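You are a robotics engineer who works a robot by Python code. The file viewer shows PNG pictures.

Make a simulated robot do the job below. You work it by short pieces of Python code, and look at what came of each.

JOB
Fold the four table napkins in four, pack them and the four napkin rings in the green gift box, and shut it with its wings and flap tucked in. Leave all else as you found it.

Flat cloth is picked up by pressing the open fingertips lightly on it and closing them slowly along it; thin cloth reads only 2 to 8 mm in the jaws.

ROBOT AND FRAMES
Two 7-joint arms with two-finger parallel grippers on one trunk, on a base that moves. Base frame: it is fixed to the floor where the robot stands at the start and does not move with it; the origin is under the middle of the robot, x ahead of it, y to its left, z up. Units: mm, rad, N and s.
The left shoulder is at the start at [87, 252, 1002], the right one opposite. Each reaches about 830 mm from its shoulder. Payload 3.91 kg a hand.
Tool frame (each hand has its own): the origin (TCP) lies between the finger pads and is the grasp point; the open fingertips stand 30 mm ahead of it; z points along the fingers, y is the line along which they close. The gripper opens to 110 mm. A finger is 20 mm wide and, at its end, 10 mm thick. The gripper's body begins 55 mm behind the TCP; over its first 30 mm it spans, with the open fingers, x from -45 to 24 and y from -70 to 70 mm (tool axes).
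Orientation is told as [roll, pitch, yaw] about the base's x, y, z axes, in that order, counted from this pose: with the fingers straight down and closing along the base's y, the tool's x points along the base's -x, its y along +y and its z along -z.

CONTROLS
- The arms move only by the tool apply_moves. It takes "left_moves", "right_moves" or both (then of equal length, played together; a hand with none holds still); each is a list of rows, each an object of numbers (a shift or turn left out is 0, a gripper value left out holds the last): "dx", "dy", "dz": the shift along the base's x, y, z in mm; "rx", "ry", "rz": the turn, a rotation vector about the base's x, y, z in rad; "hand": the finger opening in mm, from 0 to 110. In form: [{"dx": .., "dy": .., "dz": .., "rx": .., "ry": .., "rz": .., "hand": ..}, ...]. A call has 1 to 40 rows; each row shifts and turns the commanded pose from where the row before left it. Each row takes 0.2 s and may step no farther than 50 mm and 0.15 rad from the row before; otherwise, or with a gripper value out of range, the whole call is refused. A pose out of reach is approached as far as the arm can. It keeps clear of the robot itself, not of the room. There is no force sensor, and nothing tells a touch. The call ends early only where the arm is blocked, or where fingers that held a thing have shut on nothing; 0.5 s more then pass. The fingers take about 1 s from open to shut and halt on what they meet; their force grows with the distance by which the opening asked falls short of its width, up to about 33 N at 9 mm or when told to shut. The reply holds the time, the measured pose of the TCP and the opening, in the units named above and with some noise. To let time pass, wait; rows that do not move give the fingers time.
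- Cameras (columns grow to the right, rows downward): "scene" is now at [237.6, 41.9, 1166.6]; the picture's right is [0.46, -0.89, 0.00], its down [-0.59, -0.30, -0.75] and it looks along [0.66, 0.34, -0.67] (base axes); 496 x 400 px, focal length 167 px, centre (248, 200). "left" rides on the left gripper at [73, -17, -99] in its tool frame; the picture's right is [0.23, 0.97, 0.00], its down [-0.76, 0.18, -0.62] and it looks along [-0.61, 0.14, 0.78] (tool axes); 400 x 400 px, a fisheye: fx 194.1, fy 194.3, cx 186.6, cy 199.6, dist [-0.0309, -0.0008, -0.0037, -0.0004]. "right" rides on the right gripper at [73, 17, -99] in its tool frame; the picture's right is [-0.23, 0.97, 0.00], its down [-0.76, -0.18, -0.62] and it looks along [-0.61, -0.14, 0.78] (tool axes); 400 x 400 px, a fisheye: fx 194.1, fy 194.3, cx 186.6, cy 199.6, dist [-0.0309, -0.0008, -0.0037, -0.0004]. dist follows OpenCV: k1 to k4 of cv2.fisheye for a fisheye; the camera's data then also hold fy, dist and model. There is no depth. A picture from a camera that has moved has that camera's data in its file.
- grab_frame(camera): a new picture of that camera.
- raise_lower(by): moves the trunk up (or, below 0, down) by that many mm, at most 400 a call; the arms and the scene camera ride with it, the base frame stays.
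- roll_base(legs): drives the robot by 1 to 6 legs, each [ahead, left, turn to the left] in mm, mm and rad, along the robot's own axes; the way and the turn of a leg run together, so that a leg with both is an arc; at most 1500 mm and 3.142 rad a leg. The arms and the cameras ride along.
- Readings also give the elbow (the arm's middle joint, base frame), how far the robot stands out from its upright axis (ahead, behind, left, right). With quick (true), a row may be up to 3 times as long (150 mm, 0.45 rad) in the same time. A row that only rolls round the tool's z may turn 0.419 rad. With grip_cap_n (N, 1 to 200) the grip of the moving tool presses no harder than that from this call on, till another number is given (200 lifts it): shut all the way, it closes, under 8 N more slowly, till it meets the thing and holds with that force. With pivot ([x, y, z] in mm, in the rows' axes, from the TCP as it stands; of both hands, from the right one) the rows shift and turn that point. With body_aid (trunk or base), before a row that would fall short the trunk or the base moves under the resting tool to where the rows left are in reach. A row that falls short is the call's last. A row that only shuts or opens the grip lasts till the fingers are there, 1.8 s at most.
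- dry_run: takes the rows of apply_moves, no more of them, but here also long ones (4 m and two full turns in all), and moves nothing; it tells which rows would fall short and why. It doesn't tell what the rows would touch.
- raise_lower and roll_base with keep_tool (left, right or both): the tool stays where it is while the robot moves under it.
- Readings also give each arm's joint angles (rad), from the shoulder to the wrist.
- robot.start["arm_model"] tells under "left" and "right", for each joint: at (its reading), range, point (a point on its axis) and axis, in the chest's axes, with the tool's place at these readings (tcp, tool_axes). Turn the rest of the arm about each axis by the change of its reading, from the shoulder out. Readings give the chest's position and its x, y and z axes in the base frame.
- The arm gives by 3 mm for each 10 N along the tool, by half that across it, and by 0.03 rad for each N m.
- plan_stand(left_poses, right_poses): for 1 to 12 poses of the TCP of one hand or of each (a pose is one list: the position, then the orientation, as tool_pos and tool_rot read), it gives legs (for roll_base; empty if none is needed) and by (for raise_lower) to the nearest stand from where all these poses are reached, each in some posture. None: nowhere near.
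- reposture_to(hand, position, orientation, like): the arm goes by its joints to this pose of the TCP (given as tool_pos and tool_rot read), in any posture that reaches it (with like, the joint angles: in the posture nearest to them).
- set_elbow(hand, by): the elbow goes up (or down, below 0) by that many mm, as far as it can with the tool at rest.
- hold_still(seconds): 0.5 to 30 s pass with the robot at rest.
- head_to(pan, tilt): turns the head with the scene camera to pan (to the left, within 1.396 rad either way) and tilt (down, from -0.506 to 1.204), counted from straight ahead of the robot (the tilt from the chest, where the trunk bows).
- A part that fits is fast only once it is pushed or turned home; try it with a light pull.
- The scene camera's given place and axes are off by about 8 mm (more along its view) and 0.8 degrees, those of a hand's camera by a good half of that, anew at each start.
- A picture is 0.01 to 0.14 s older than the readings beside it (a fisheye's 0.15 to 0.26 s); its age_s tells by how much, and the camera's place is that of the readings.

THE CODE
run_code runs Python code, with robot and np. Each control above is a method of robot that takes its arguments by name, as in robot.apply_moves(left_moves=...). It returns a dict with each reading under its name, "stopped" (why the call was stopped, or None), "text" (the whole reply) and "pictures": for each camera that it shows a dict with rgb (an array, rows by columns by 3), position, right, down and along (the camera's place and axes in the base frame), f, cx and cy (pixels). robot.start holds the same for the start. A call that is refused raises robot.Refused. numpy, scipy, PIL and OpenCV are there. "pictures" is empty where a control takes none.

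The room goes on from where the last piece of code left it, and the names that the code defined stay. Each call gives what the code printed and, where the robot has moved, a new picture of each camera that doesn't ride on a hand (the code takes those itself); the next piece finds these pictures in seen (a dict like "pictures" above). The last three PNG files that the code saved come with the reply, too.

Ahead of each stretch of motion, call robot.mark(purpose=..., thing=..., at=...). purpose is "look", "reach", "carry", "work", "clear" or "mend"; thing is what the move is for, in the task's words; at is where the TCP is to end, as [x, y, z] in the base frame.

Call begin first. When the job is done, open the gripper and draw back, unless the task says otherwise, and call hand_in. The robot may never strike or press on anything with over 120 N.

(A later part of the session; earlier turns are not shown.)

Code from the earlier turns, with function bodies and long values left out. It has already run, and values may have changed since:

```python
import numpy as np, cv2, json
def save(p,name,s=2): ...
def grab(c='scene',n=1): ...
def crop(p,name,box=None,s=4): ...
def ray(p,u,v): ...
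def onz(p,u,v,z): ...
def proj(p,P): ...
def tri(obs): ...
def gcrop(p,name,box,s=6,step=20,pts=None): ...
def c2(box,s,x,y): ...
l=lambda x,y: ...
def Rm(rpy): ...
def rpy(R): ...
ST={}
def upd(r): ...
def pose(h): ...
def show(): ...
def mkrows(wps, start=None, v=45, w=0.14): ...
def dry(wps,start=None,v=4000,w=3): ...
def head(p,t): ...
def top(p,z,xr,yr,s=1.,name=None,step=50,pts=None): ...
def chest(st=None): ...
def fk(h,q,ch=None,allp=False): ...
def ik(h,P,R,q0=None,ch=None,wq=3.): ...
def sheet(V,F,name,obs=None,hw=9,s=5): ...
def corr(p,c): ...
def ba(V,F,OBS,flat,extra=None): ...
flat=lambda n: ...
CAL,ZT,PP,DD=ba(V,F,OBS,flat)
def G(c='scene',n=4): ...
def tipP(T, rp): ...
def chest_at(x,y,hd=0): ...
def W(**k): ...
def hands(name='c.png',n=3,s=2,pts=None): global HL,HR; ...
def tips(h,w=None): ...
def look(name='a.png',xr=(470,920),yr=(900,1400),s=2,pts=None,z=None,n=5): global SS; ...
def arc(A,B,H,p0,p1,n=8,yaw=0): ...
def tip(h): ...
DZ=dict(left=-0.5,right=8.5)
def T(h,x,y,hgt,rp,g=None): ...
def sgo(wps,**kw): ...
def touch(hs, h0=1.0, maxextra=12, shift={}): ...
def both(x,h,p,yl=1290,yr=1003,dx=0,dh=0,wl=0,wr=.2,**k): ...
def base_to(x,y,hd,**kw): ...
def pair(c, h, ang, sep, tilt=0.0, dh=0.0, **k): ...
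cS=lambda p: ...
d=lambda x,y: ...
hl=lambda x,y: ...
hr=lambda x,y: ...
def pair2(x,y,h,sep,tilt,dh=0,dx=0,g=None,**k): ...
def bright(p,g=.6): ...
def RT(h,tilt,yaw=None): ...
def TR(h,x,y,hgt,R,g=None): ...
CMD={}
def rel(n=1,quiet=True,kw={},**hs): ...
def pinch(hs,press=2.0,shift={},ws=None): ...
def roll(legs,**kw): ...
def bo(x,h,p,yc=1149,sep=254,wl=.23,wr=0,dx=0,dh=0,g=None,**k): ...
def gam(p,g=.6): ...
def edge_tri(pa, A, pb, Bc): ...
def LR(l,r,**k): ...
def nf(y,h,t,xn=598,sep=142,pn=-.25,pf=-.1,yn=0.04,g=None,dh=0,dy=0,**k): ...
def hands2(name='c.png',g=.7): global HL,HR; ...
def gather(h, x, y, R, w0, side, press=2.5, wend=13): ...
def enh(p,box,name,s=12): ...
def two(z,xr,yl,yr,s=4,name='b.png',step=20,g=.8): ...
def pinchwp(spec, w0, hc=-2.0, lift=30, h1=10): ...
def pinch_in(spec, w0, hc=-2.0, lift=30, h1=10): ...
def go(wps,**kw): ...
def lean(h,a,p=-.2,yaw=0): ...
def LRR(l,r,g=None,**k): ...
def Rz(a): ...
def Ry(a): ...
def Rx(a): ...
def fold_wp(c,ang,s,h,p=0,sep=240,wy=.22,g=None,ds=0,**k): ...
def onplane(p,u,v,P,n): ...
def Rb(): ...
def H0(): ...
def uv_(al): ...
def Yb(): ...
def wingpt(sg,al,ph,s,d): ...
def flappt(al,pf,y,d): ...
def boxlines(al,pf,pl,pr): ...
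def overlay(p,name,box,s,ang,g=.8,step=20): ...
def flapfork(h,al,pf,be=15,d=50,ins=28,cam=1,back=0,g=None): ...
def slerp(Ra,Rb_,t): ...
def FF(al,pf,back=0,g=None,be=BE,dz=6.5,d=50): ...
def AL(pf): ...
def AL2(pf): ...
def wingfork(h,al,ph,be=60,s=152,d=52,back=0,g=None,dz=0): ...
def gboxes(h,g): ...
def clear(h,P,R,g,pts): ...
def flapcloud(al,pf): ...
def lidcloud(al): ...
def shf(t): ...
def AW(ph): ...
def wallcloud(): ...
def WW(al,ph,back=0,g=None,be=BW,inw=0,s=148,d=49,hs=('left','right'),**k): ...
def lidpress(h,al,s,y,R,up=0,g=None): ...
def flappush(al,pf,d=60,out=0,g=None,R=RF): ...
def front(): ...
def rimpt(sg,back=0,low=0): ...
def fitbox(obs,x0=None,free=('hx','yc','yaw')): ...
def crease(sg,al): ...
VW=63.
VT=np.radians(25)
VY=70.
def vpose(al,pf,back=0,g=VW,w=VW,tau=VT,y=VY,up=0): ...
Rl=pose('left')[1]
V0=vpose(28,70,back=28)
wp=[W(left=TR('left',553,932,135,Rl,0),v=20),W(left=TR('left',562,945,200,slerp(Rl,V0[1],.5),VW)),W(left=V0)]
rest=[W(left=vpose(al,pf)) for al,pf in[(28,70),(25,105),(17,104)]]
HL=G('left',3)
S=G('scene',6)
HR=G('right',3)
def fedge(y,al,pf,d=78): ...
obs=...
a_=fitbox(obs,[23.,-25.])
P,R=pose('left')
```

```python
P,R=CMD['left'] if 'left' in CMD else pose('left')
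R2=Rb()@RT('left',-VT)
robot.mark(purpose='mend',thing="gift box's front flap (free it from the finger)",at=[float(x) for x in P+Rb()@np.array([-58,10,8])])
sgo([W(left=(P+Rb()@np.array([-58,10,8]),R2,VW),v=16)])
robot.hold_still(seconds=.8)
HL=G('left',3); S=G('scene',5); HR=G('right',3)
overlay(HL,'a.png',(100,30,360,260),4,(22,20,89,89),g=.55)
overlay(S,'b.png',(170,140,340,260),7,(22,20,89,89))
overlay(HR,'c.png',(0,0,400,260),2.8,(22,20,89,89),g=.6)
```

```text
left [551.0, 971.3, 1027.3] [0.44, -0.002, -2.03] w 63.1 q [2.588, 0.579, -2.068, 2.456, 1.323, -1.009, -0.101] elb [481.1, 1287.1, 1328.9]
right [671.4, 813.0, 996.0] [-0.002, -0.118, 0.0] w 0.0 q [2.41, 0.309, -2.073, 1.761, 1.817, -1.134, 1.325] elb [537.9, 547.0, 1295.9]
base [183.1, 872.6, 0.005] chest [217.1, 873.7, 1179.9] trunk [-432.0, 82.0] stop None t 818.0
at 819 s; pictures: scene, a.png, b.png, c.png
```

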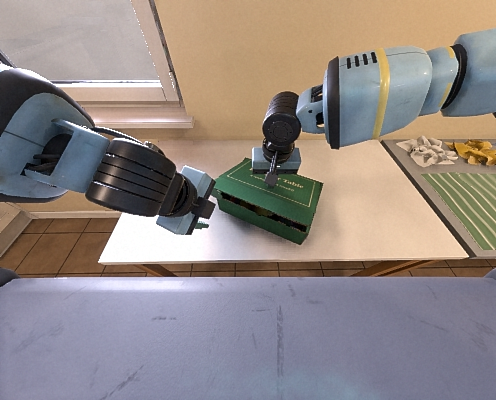

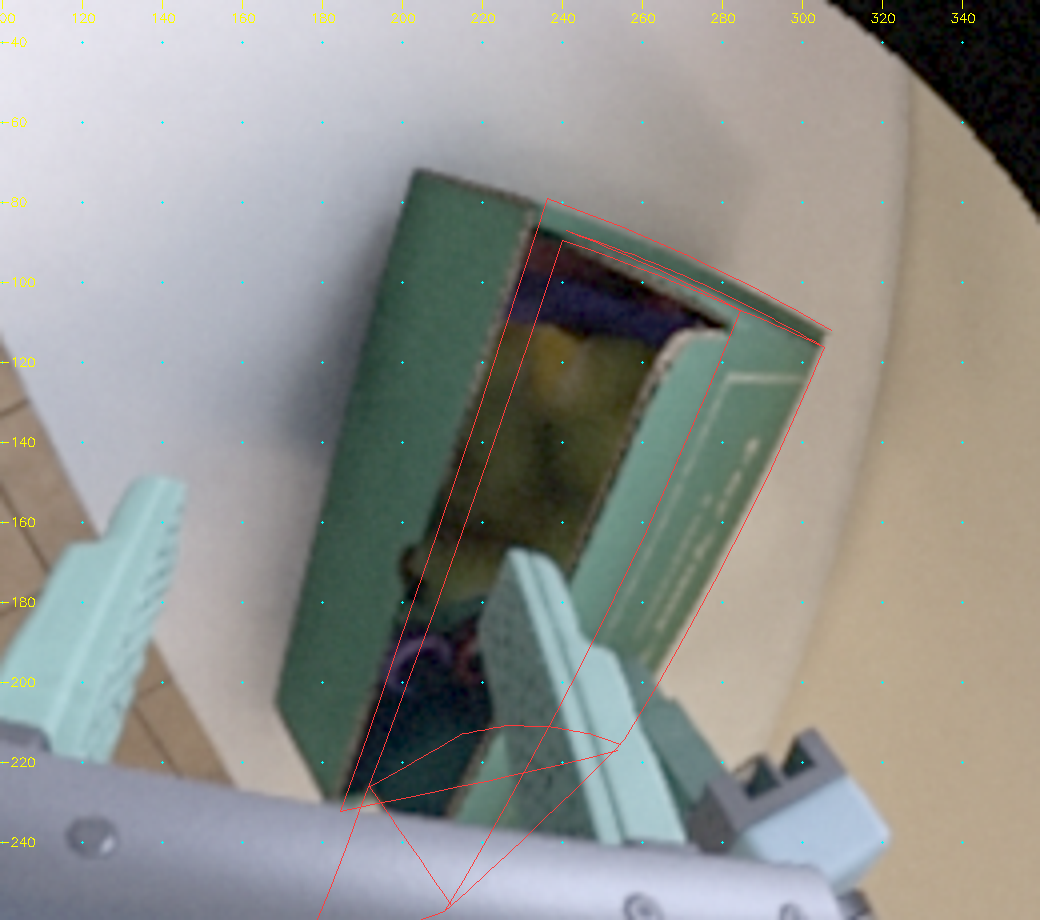

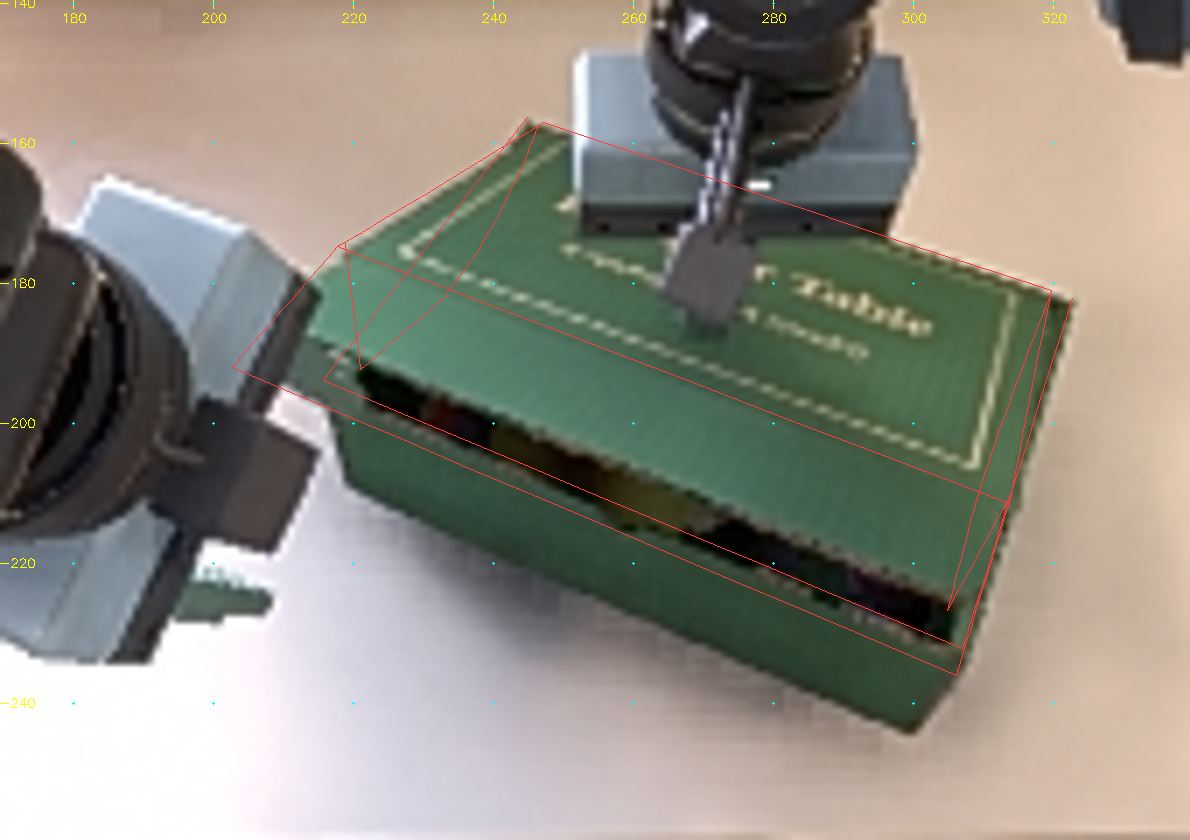

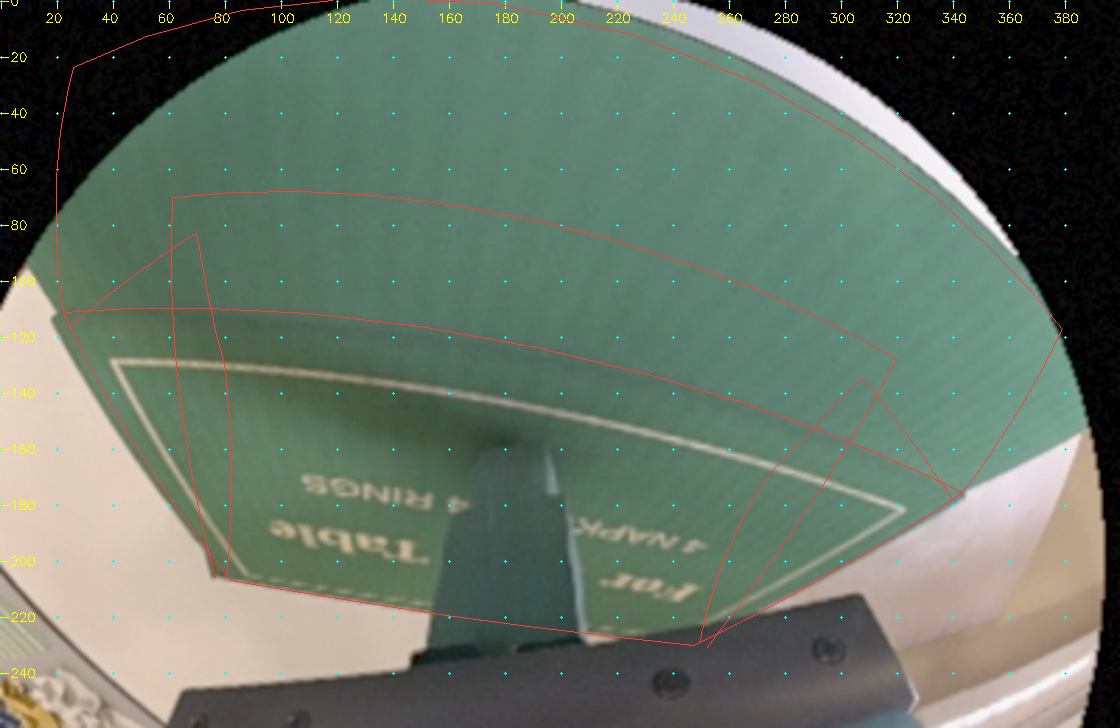

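```python
obs=[(S,(245,157),lambda a:rimpt(1,1)),(S,(323,182.5),lambda a:rimpt(-1,1)),(S,(307.5,233),lambda a:rimpt(-1)),(S,(300,244.5),lambda a:rimpt(-1,0,1)),(S,(219,208.7),lambda a:rimpt(1,0,1)),
     (HL,(203,71.5),lambda a:rimpt(1,0,1)),(HL,(235,80),lambda a:rimpt(1)),(HL,(306.5,113),lambda a:rimpt(1,1)),(HL,(168,205),lambda a:rimpt(-1,0,1)),
     (HL,(283,110),lambda a:flappt(a[0],0,148,0)),(HL,(263,124),lambda a:fedge(128,a[0],a[1])),(S,(304,226),lambda a:fedge(-128,a[0],a[1]))]
a_=fitbox(obs,[22.,0.])
def gcloud(h,P,R,g):
    o=[]
    for b in gboxes(h,g).values():
        ax=[np.linspace(lo,hi,max(2,int((hi-lo)/12)+1)) for lo,hi in b]; o.append(np.stack(np.meshgrid(*ax),-1).reshape(-1,3))
    return np.vstack(o)@R.T+P-[0,0,DZ[h]]
def mn(c_): k_=min(c_,key=c_.get); return (k_,round(c_[k_]))
def nhold(al,s,y,up=0,w=VW):
    R=Rb()@RT('left',-VT); u,n=uv_(al); t=H0()+s*u-1.5*n+y*Yb()+(w/2+10)*R[:,1]+[0,0,up+DZ['left']]
    return (t-30*R[:,2],R,w)
def wingcloud(al): return np.array([wingpt(sg,al,90,s+(185-212)*d/81*0,d) for sg in(1,-1) for d in np.linspace(0,81,28) for s in np.linspace(120,212-27*d/81,32)])
def FR(al,pf,back=0,g=None,d=58,ins=26):
    return flapfork('right',al,pf,be=0,d=d,ins=ins,back=back,g=g)
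WC=wallcloud(); TC=np.array([[x,y,ZT] for x in np.arange(497,800,8) for y in np.arange(450,800,8)])
Lh=nhold(24,198,118)
print('L hold vs R now',mn(clear('left',*Lh,gcloud('right',*pose('right'),0))))
for pf in(0,50,90,95,98):
    P,R,_=FR(24.5,pf); print(pf,np.round(P),'wing',mn(clear('right',P,R,3,wingcloud(24.5))),'wall',mn(clear('right',P,R,3,WC)),'table',mn(clear('right',P,R,3,TC)))
Pl,Rl=CMD['left']
wpL=[W(left=(Pl+Rb()@np.array([35,12,38]),Rl,VW)),W(left=nhold(24,198,118,up=42)),W(left=Lh,v=20)]
print(dry(wpL))
Rr=pose('right')[1]; A=FR(24,a_[1],back=55,g=40)
wpR=[W(right=(pose('right')[0]+[8,-12,28],Rr,10)),W(right=(A[0]+Rb()@np.array([70,10,45]),slerp(Rr,A[1],.55),36)),W(right=A)]
fo=[W(right=FR(24,a_[1]))]+[W(right=FR(24.5,pf)) for pf in(25,50,75,96)]
print(dry(wpR+fo))
pp=[pose('right')]+[w_['right'] for w_ in wpR]
for a,b in zip(pp[:-1],pp[1:]):
    print([mn(clear('right',a[0]+(b[0]-a[0])*t,slerp(a[1],b[1],t),36,np.vstack([flapcloud(24,0),lidcloud(24)]))) for t in(.25,.5,.75,1)])
```

```text
{'hx': np.float64(818.227), 'yc': np.float64(746.189), 'yaw': np.float64(-0.465)} [22.3 -5. ] res [ 0.5 -0.5  0.5  0.3 -0.2  0.7 -0.5  0.4  0.3  0.2  0.8 -0.1 -0.4 -0.1
  0.2  0.3  0.3  0.8  0.7 -1.4 -0.9  1.1 -0.9 -1.6]
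L hold vs R now ('wrist', 9)
0 [ 526.  723. 1008.] wing ('f1', 54) wall ('body', 79) table ('wrist', 132)
50 [526. 723. 959.] wing ('f2u', 38) wall ('body', 51) table ('body', 96)
90 [551. 710. 931.] wing ('f2u', 7) wall ('f2u', 22) table ('cam', 41)
95 [555. 708. 929.] wing ('f2u', 4) wall ('f2u', 21) table ('cam', 33)
98 [558. 707. 928.] wing ('f2', 3) wall ('f2u', 21) table ('cam', 30)
every row is in reach
every row is in reach
[('f1', 1), ('f1', 8), ('f1', 15), ('f1', 23)]
[('f2', 30), ('f2', 28), ('f2', 30), ('f2', 56)]
[('f2', 45), ('f2', 38), ('f2', 34), ('f2', 35)]
at 819 s; pictures: scene
```

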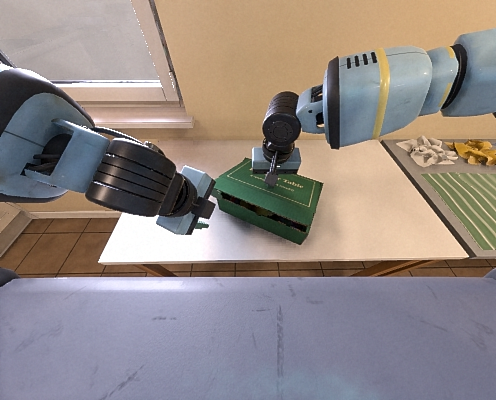

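```python
Lh=nhold(23.5,200,127)
robot.mark(purpose='mend',thing="gift box's lid (hold it while the flap is re-creased)",at=[float(x) for x in Lh[0]])
sgo([W(left=(Pl+Rb()@np.array([35,16,45]),Rl,VW)),W(left=nhold(23.5,205,127,up=50)),W(left=Lh,v=20)],quiet=True)
A=FR(23.5,-5,back=55,g=40)
robot.mark(purpose='mend',thing="gift box's front flap (re-crease it)",at=[float(x) for x in FR(23.5,-5)[0]])
sgo([W(right=(pose('right')[0]+[8,-14,28],Rr,10)),W(right=(A[0]+Rb()@np.array([70,10,45]),slerp(Rr,A[1],.55),36)),W(right=A)])
robot.hold_still(seconds=.5)
HL=G('left',3); S=G('scene',5); HR=G('right',3)
overlay(S,'b.png',(170,140,360,270),6,(23.5,-5,89,89))
overlay(HR,'c.png',(0,0,400,280),3,(23.5,-5,89,89),g=.6)
```

```text
left [734.2, 931.0, 1011.3] [0.433, 0.0, -2.039] w 63.1 q [2.347, 0.396, -2.019, 1.745, 1.517, -0.941, -0.654] elb [534.0, 1231.1, 1276.0]
right [500.7, 674.3, 1008.9] [1.574, 0.497, -0.468] w 39.9 q [-0.147, 0.684, 0.253, 2.47, 1.993, -0.742, 0.93] elb [131.1, 405.1, 941.2]
base [183.1, 872.6, 0.005] chest [217.2, 873.7, 1180.2] trunk [-432.0, 82.0] stop None t 827.4
at 829 s; pictures: scene, b.png, c.png
```

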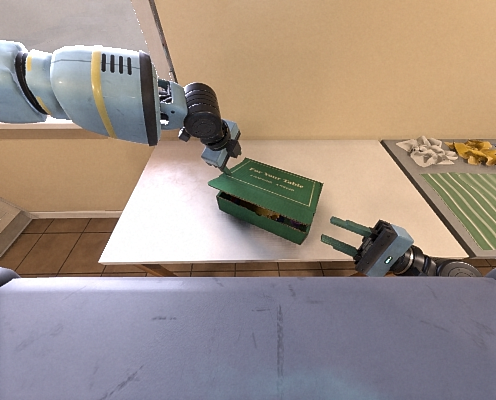

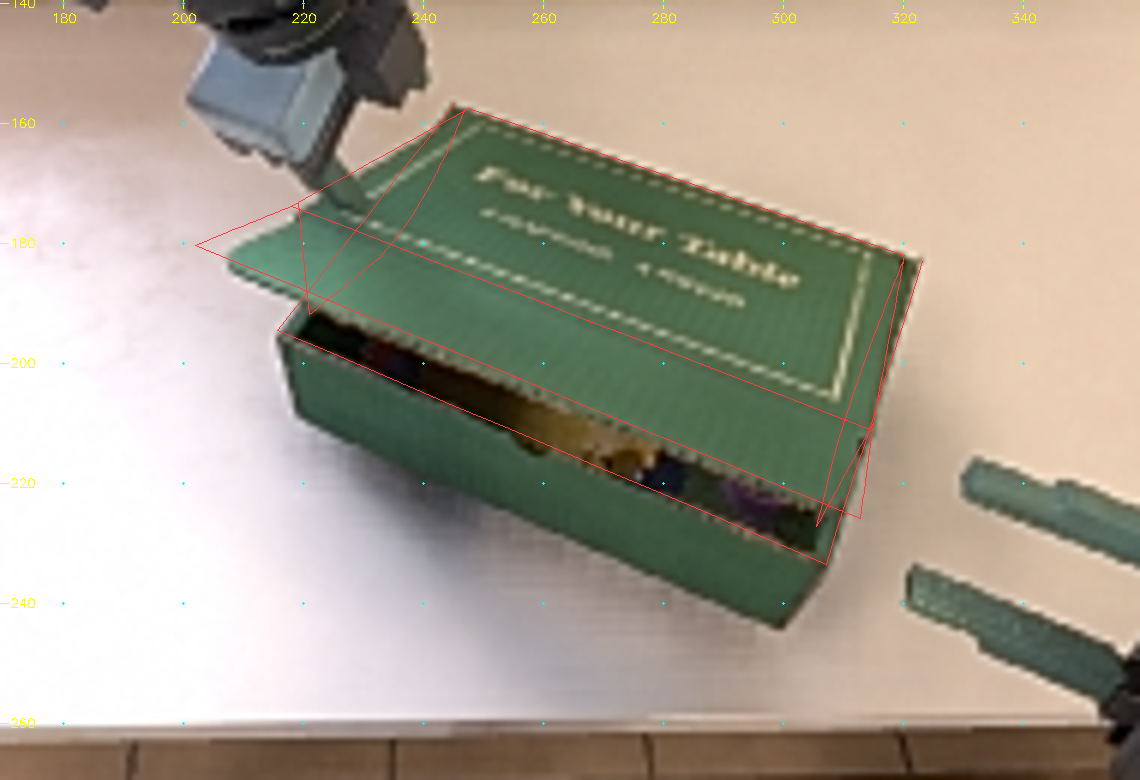

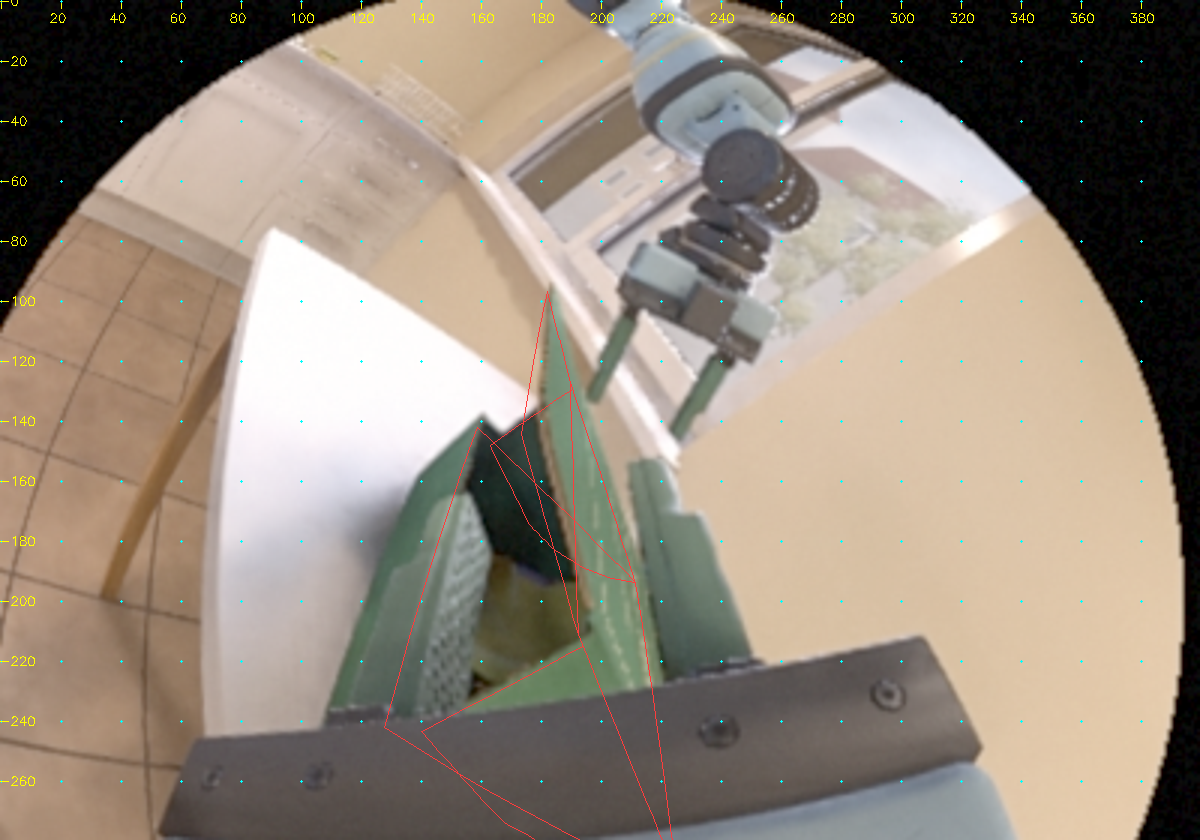

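```python
P_,R_=pose('right')
for nm,uv,y in [('edge',(181.5,147),-128),('side',(187,175),-144),('crease',(197,211),-146)]:
    X=onplane(HR,*uv,H0()+y*Yb(),Yb()); print(nm,'box',np.round(Rb().T@(X-H0()-[0,0,DZ['right']]),1),'tool',np.round(R_.T@(X-P_),1))
print('model crease',np.round(Rb().T@(flappt(22.5,0,0,0)-H0()),1),'edge',np.round(Rb().T@(flappt(22.5,-5,0,78)-H0()),1))
print(dry([W(right=FR(22.5,-5))]+[W(right=FR(24.5,pf)) for pf in(10,25,40,55,70,85,96)]))
q=ST['right_joint angles']
for pf in(-5,25,55,75,96):
    q,e=ik('right',*FR(24.5,pf)[:2],q0=q); pts=fk('right',q,allp=True); print(pf,np.round(q,2),round(e,1),'elb',np.round(pts[3]),'wr',np.round(pts[5]))
```

```text
edge box [-255.9 -128.   113.2] tool [ 3.  -4.2 78.5]
side box [-235.6 -144.   102.4] tool [-20.   -4.   62.6]
crease box [-195.1 -146.    81.2] tool [-65.8  -3.3  60.7]
model crease [-201.4   -0.    83.4] edge [-270.6   -0.   119.4]
every row is in reach
-5 [ 0.08  0.64  0.02  2.47  1.7  -0.69  1.19] 0.1 elb [182. 421. 911.] wr [ 443.  552. 1012.]
25 [ 0.02  0.53  0.03  2.42  1.7  -0.78  0.54] 0.1 elb [159. 452. 895.] wr [436. 555. 983.]
55 [ 0.02  0.43  0.05  2.33  1.72 -0.87 -0.1 ] 0.0 elb [152. 481. 882.] wr [443. 552. 955.]
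75 [ 0.04  0.38  0.07  2.26  1.73 -0.94 -0.5 ] 0.0 elb [157. 496. 873.] wr [455. 546. 939.]
96 [ 0.09  0.35  0.09  2.19  1.74 -0.99 -0.89] 0.0 elb [171. 506. 866.] wr [471. 538. 929.]
at 829 s; pictures: scene
```

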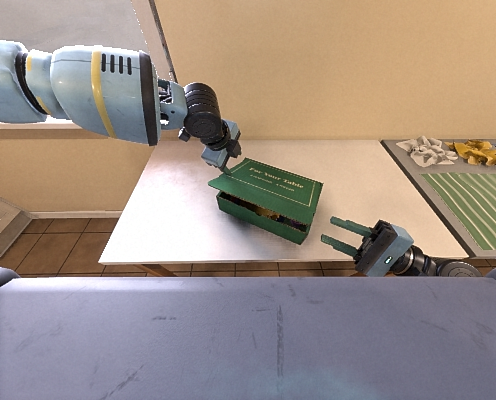

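```python
OFF=Rb()@np.array([3.,0,0])
def FR2(al,pf,**k):
    P,R,g=FR(al,pf,**k); return (P+OFF,R,g)
sgo([W(right=FR2(22.5,-5,back=32,g=32),v=25),W(right=FR2(22.5,-5,g=24),v=18)],quiet=True)
rel(1,right=(0,0,0,0,0,0,3))
robot.hold_still(seconds=.5); show()
S=G('scene',6); HR=G('right',3); HL=G('left',3)
P_,R_=pose('right'); t_=tip('right')-[0,0,DZ['right']]
up_=R_[:,1]*np.sign(R_[2,1])
gcrop(gam(S,.7),'a.png',(270,185,350,260),s=14,step=10,pts=[t_+11.5*up_+a*R_[:,0]-b*R_[:,2] for a in(-10,10) for b in(0,30)]+[flappt(22.5,-5,-144,0),flappt(22.5,-5,-128,78)])
overlay(HR,'c.png',(60,60,330,280),4,(22.5,-5,89,89),g=.6)
```

```text
left [734.2, 930.9, 1010.9] [0.431, 0.0, -2.038] w 63.1 q [2.347, 0.396, -2.019, 1.745, 1.517, -0.941, -0.654] elb [534.0, 1231.1, 1276.0]
right [526.2, 722.5, 1004.5] [1.574, 0.48, -0.461] w 3.4 q [0.065, 0.719, -0.03, 2.452, 1.759, -0.604, 1.084] elb [182.9, 403.0, 926.0]
base [183.1, 872.6, 0.005] chest [217.3, 873.7, 1180.2] trunk [-432.0, 82.0] stop None t 831.7
at 832 s; pictures: scene, a.png, c.png
```

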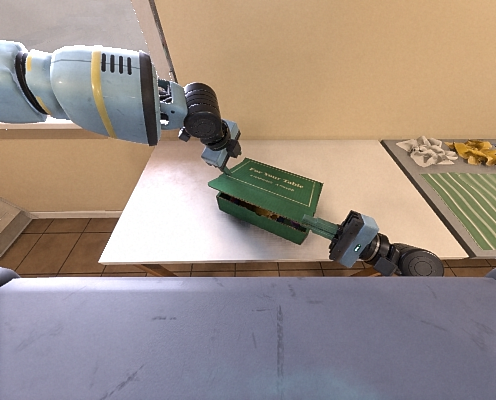

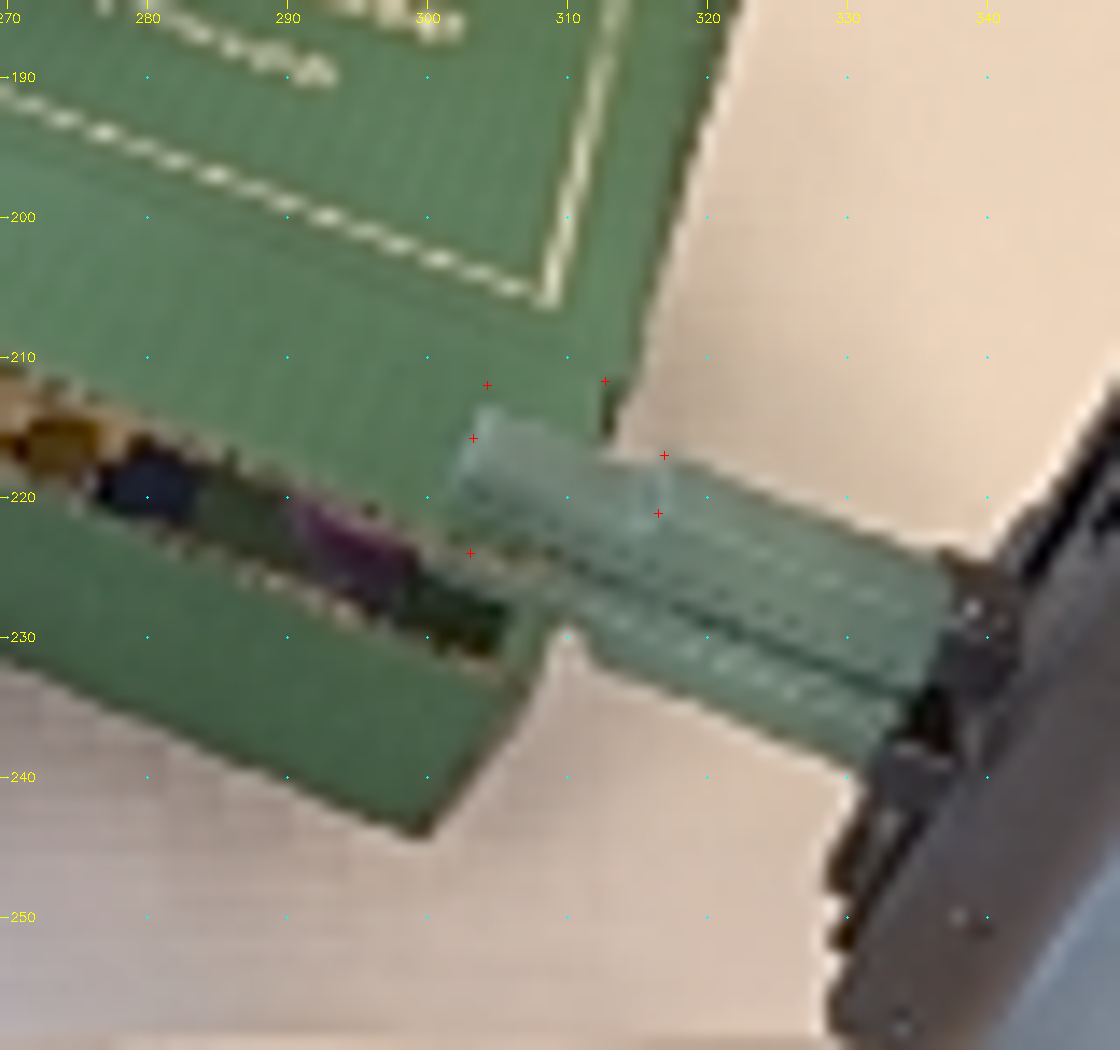

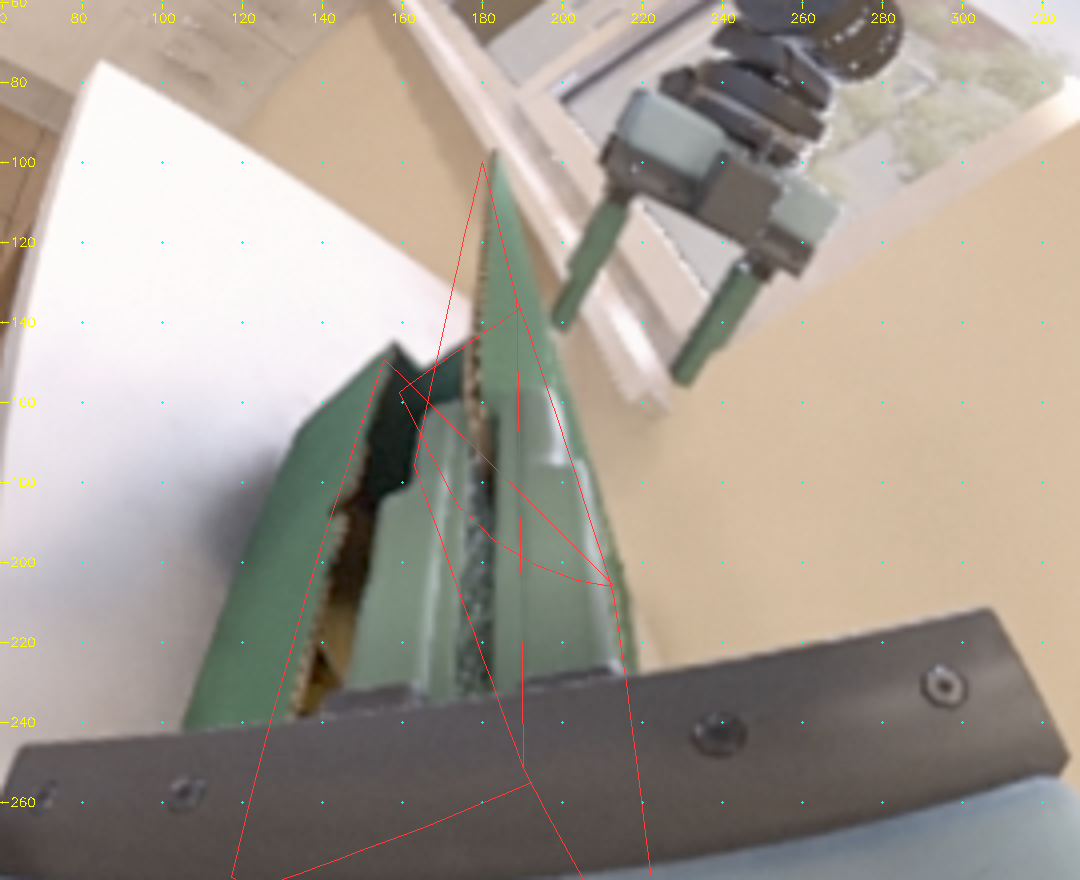

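```python
OFF=Rb()@np.array([2.,0,2.])
pfs=np.linspace(2,96,14)
wp=[W(right=FR2(min(22.5+(pf+5)*.1,27),pf,d=60,ins=26),left=nhold(23.5,200,127,up=min(30,(pf+5)*1.2))) for pf in pfs]
robot.mark(purpose='work',thing="gift box's front flap (crease it)",at=[float(x) for x in wp[-1]['right'][0]])
sgo(wp)
robot.hold_still(seconds=.5)
S=G('scene',6); HR=G('right',3); HL=G('left',3)
overlay(S,'b.png',(190,140,370,270),6.5,(27,96,89,89))
overlay(HR,'c.png',(0,30,400,280),3,(27,96,89,89),g=.55)
```

```text
left [734.5, 931.1, 1040.9] [0.431, 0.0, -2.037] w 63.1 q [2.384, 0.408, -1.976, 1.737, 1.574, -0.991, -0.696] elb [528.1, 1234.0, 1287.9]
right [558.4, 707.0, 939.2] [1.578, -1.199, -0.469] w 6.8 q [0.101, 0.459, 0.031, 2.204, 1.801, -0.883, -0.834] elb [178.0, 473.0, 879.2]
base [183.1, 872.6, 0.005] chest [217.2, 873.7, 1180.2] trunk [-432.0, 82.0] stop None t 835.7
at 836 s; pictures: scene, b.png, c.png
```

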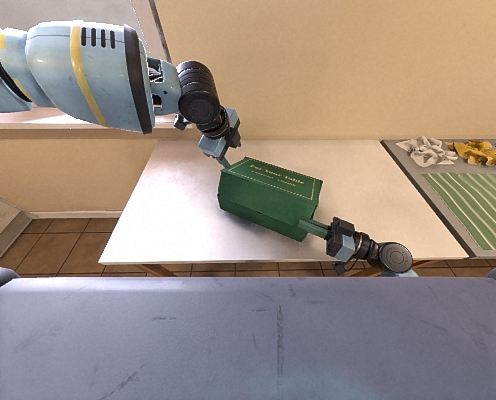

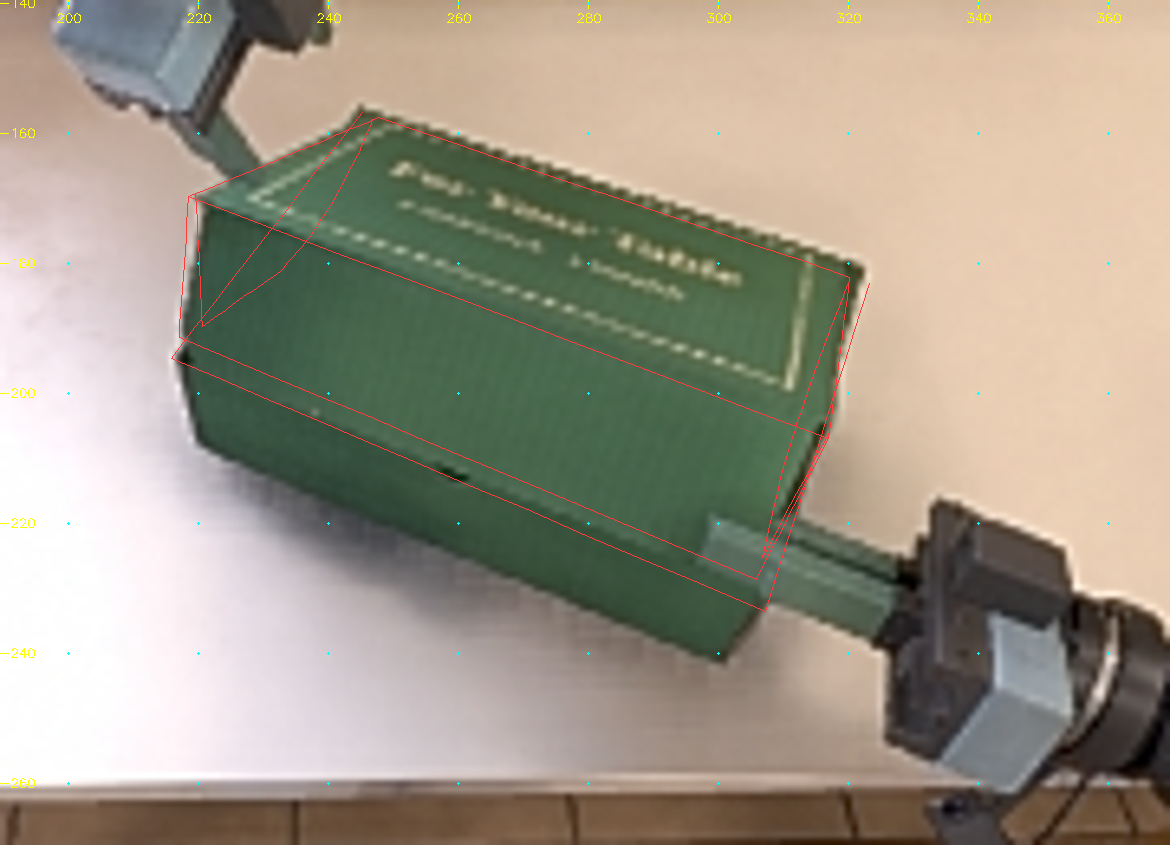

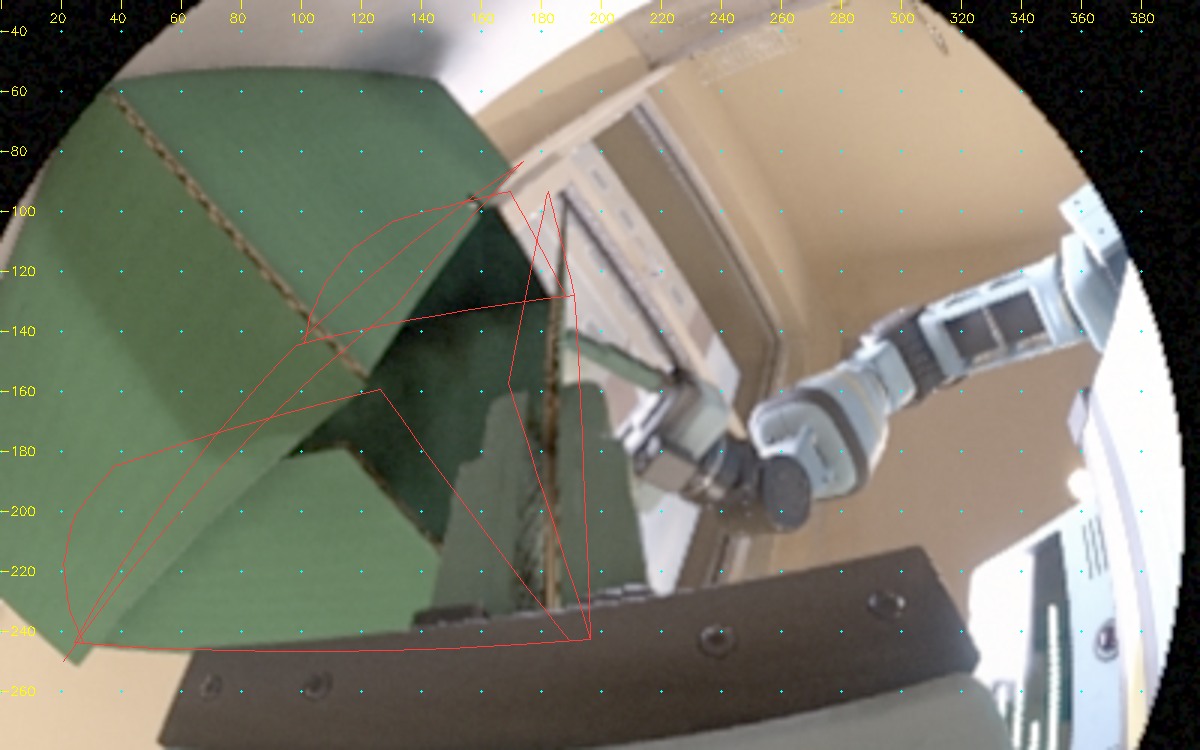

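```python
dzr=np.array([0,0,DZ['right']])
obs=[(S,(245,155.8),lambda a:rimpt(1,1)),(S,(322.7,180.5),lambda a:rimpt(-1,1)),(S,(301,241.3),lambda a:rimpt(-1,0,1)),(S,(219.8,208),lambda a:rimpt(1,0,1)),
     (S,(219.5,170),lambda a:crease(1,a[0])),(S,(317.5,203.5),lambda a:crease(-1,a[0])),(S,(295,226),lambda a:fedge(-112,a[0],a[1]))]
a_=fitbox(obs[:6],[27.,85.])
P_,R_=pose('right')
X0=None
for nm,uv,y in [('rimFR',(122,156),-159),('wingcorner',(115,178),-149),('wingedge',(146,210),-149),('backR',(25,252),-159),('flapside',(183,232),-144),('flapedge',(184,170),-128),('far',(188,93),128),('farcrease',(185,129),146)]:
    X=onplane(HR,*uv,H0()+y*Yb(),Yb()); print(nm,'box',np.round(Rb().T@(X-H0()-dzr),1),'tool',np.round(R_.T@(X-P_),1))
print('tip box',np.round(Rb().T@(tip('right')-H0()-dzr),1),'tool x,y in box',np.round(Rb().T@R_[:,0],2),np.round(Rb().T@R_[:,1],2))
print('crease',np.round(Rb().T@(flappt(a_[0],0,0,0)-H0()),1),'wing corner',np.round(Rb().T@(wingpt(-1,a_[0],90,185,81)-H0()),1))
for pf in(80,85,90): print(pf,np.round(Rb().T@(flappt(a_[0],pf,0,78)-H0()),1),np.round(proj(S,np.array([flappt(a_[0],pf,0,78)])),1))
gcrop(gam(S,.55),'a.png',(210,180,320,250),s=10,step=10)
```

```text
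{'hx': np.float64(829.189), 'yc': np.float64(746.912), 'yaw': np.float64(-0.437)} [25.9 85. ] res [-0.2 -0.3 -0.  -0.7 -0.3  0.1  0.4 -0.  -0.6 -0.5  0.6  0.7]
rimFR box [-221.  -159.    -1.7] tool [ 41.2 -24.4  -8.3]
wingcorner box [-199.7 -149.     8.3] tool [ 24.3 -40.4   2.3]
wingedge box [-198.6 -149.    39.9] tool [ -5.6 -29.9   2.4]
backR box [  -3.6 -159.    -1.6] tool [ -37.8 -226.8   -2.7]
flapside box [-203.7 -144.    77.1] tool [-38.4 -11.5   7.4]
flapedge box [-231.  -128.    38.3] tool [ 7.9  0.2 22.6]
far box [-239.3  128.    21.5] tool [ 29.6   7.8 278.2]
farcrease box [-188.1  146.    84.7] tool [-47.6 -16.6 297.7]
tip box [-227.8 -120.7   45.6] tool x,y in box [-0.36  0.01 -0.93] [-0.93  0.02  0.36]
crease [-196.    -0.    95.3] wing corner [-201.8 -148.     8.1]
80 [-241.8    0.    32.2] [[257.1 210.2]]
85 [-236.1   -0.    28.4] [[257.8 209.4]]
90 [-230.2   -0.    25.2] [[258.6 208.5]]
at 836 s; pictures: a.png
```

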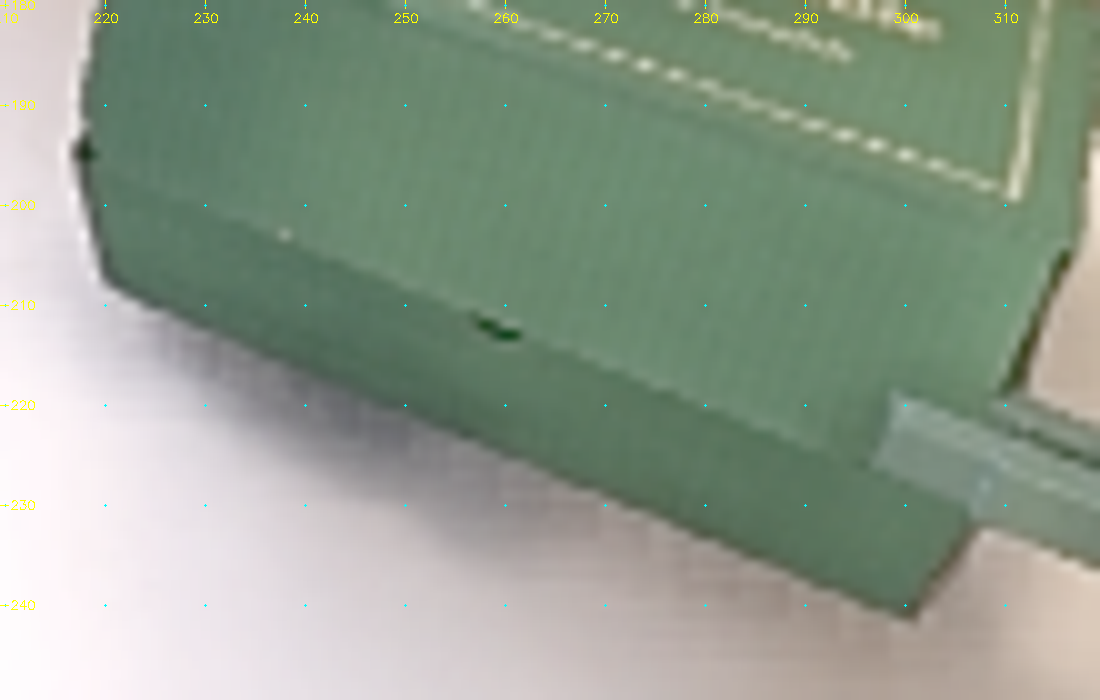

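```python
def FR3(al,pf,lead,back=0,g=None,d=59):
    P,R,_=FR(al,pf,d=d,back=back); t=P+30*R[:,2]; R2_=FR(al,pf+lead)[1]
    return (t-30*R2_[:,2],R2_,g)
print(np.round(FR3(26,82,14)[0]),np.round(pose('right')[0]))
VY=45.
def npose(al,pf,d=54,up=0,y=None,g=VW):
    R=Rb()@RT('left',-VT); f,m=uv_(al-pf); t=flappt(al,pf,VY if y is None else y,d)-1.5*m+VW/2*R[:,1]+[0,0,up+DZ['left']]
    return (t-30*R[:,2],R,g)
wp=[W(right=FR3(27,87,14),left=npose(29,40,up=45,y=110)),W(right=FR3(28,91,15),left=npose(29,40,up=35,y=75)),W(right=FR3(29,95,15),left=npose(29,40,up=14))]
print(mn(clear('left',*wp[-1]['left'],gcloud('right',*wp[-1]['right'][:2],7))))
sgo(wp)
robot.hold_still(seconds=.5)
S=G('scene',6); HR=G('right',3); HL=G('left',3)
overlay(S,'b.png',(190,140,370,270),6.5,(29,95,89,89))
overlay(HR,'c.png',(0,30,400,280),3,(29,95,89,89),g=.55)
overlay(HL,'a.png',(100,30,360,260),4,(29,95,89,89),g=.55)
```

```text
[557. 706. 940.] [558. 707. 939.]
('f2', 165)
left [641.6, 884.5, 1036.1] [0.436, 0.0, -2.004] w 63.1 q [2.468, 0.316, -1.972, 2.007, 1.466, -1.018, -0.274] elb [526.0, 1205.1, 1315.0]
right [569.8, 700.2, 945.7] [1.579, -1.405, -0.447] w 6.8 q [0.155, 0.461, 0.051, 2.173, 1.817, -0.935, -1.016] elb [193.9, 471.9, 876.0]
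base [183.1, 872.6, 0.005] chest [217.3, 873.7, 1179.7] trunk [-432.0, 82.0] stop None t 837.4
at 838 s; pictures: scene, b.png, c.png, a.png
```

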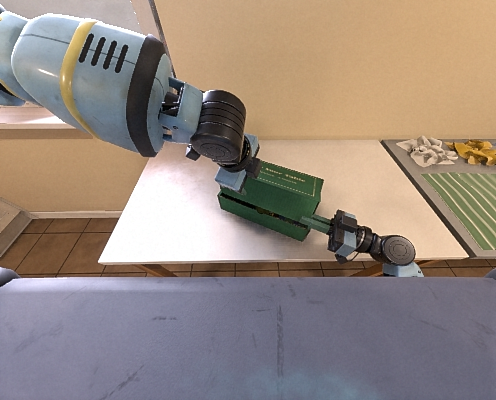

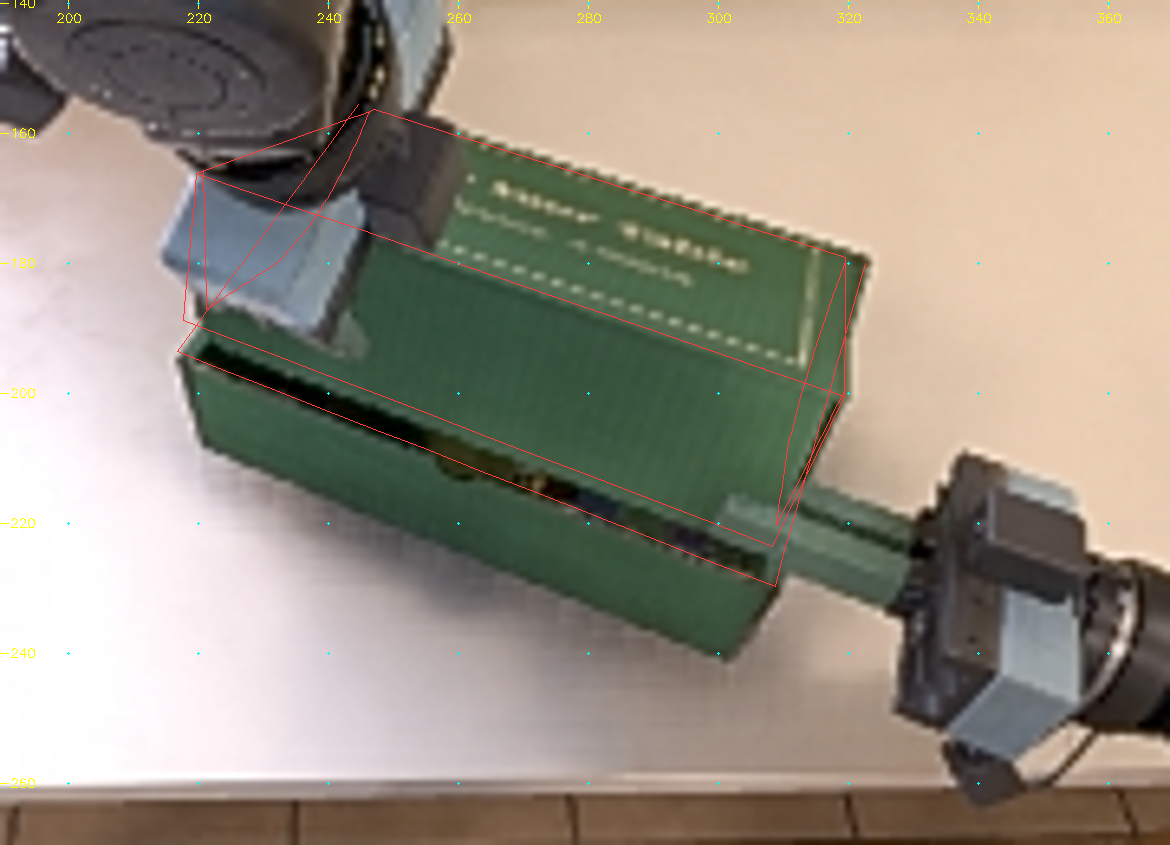

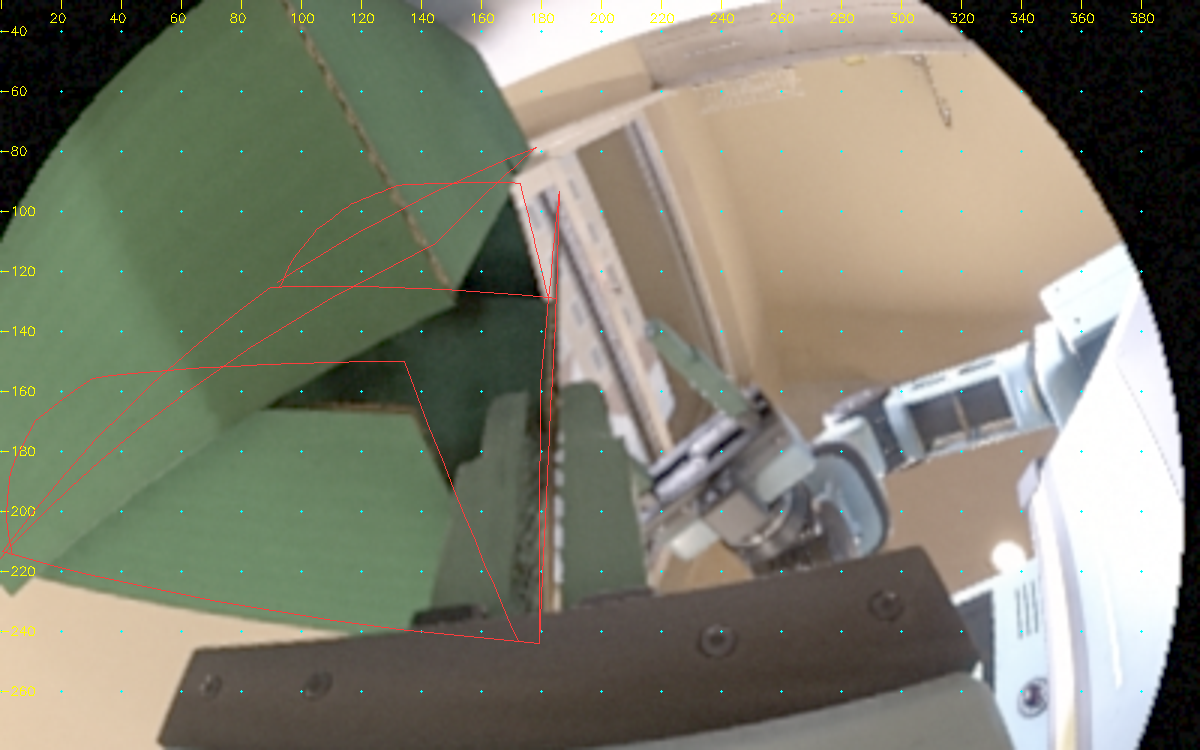

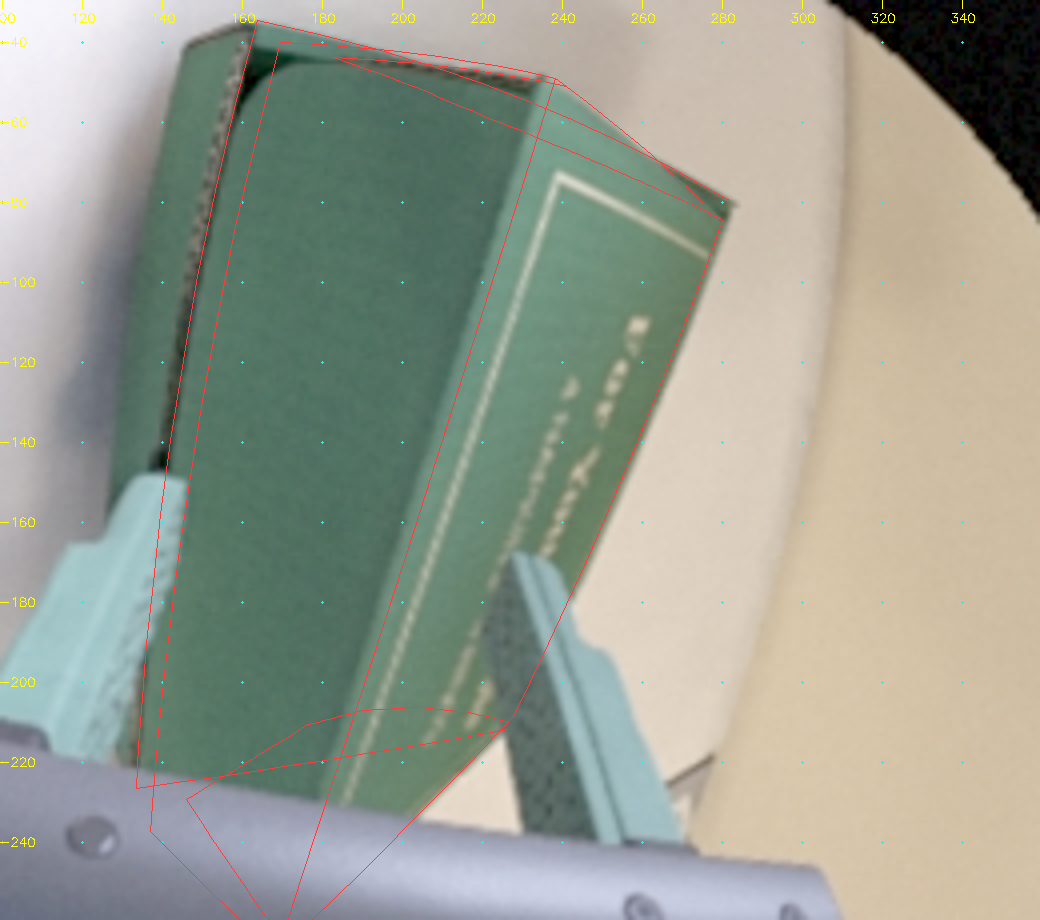

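```python
def BP(h,x,y,z,R,g=None):
    t=H0()+Rb()@np.array([x,y,z],float)+[0,0,DZ[h]]; return (t-30*R[:,2],R,g)
RBk=Rb()@Rm([0,-.14,0])
E=FR3(29,52,0,back=52,g=30)
wp=[W(right=FR3(29,80,8,g=7)),W(right=FR3(29,65,0,g=18)),W(right=FR3(29,52,0,g=30)),W(right=E,v=26),
    W(right=BP('right',-150,-215,95,slerp(E[1],RBk,.5),60)),W(right=BP('right',-20,-190,75,slerp(E[1],RBk,.92),90))]
rest=[W(right=BP('right',28,-90,50,RBk,90)),W(right=BP('right',28,28,25,RBk,90)),W(right=BP('right',26,30,-22,RBk,90)),W(right=BP('right',14,30,-22,RBk,90))]
print(dry(wp+rest))
robot.mark(purpose='reach',thing='gift box (steady its back wall)',at=[float(x) for x in rest[-1]['right'][0]])
sgo(wp)
robot.hold_still(seconds=.5)
S=G('scene',6); HR=G('right',3); HL=G('left',3)
overlay(S,'b.png',(190,140,370,270),6.5,(29,50,89,89))
overlay(HR,'c.png',(0,0,400,280),3,(29,50,89,89),g=.55)
overlay(HL,'a.png',(80,10,340,260),4,(29,50,89,89),g=.55)
```

```text
every row is in reach
left [642.0, 884.7, 1036.5] [0.436, 0.0, -2.005] w 63.1 q [2.47, 0.319, -1.969, 2.007, 1.47, -1.019, -0.279] elb [526.1, 1205.0, 1314.2]
right [724.1, 582.7, 998.4] [0.117, -0.157, -0.423] w 90.4 q [1.463, 0.803, -0.805, 1.765, 1.169, -1.822, 1.145] elb [463.0, 398.2, 1068.1]
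base [183.1, 872.6, 0.005] chest [217.7, 873.7, 1178.7] trunk [-432.0, 82.0] stop None t 842.8
at 843 s; pictures: scene, b.png, c.png, a.png
```

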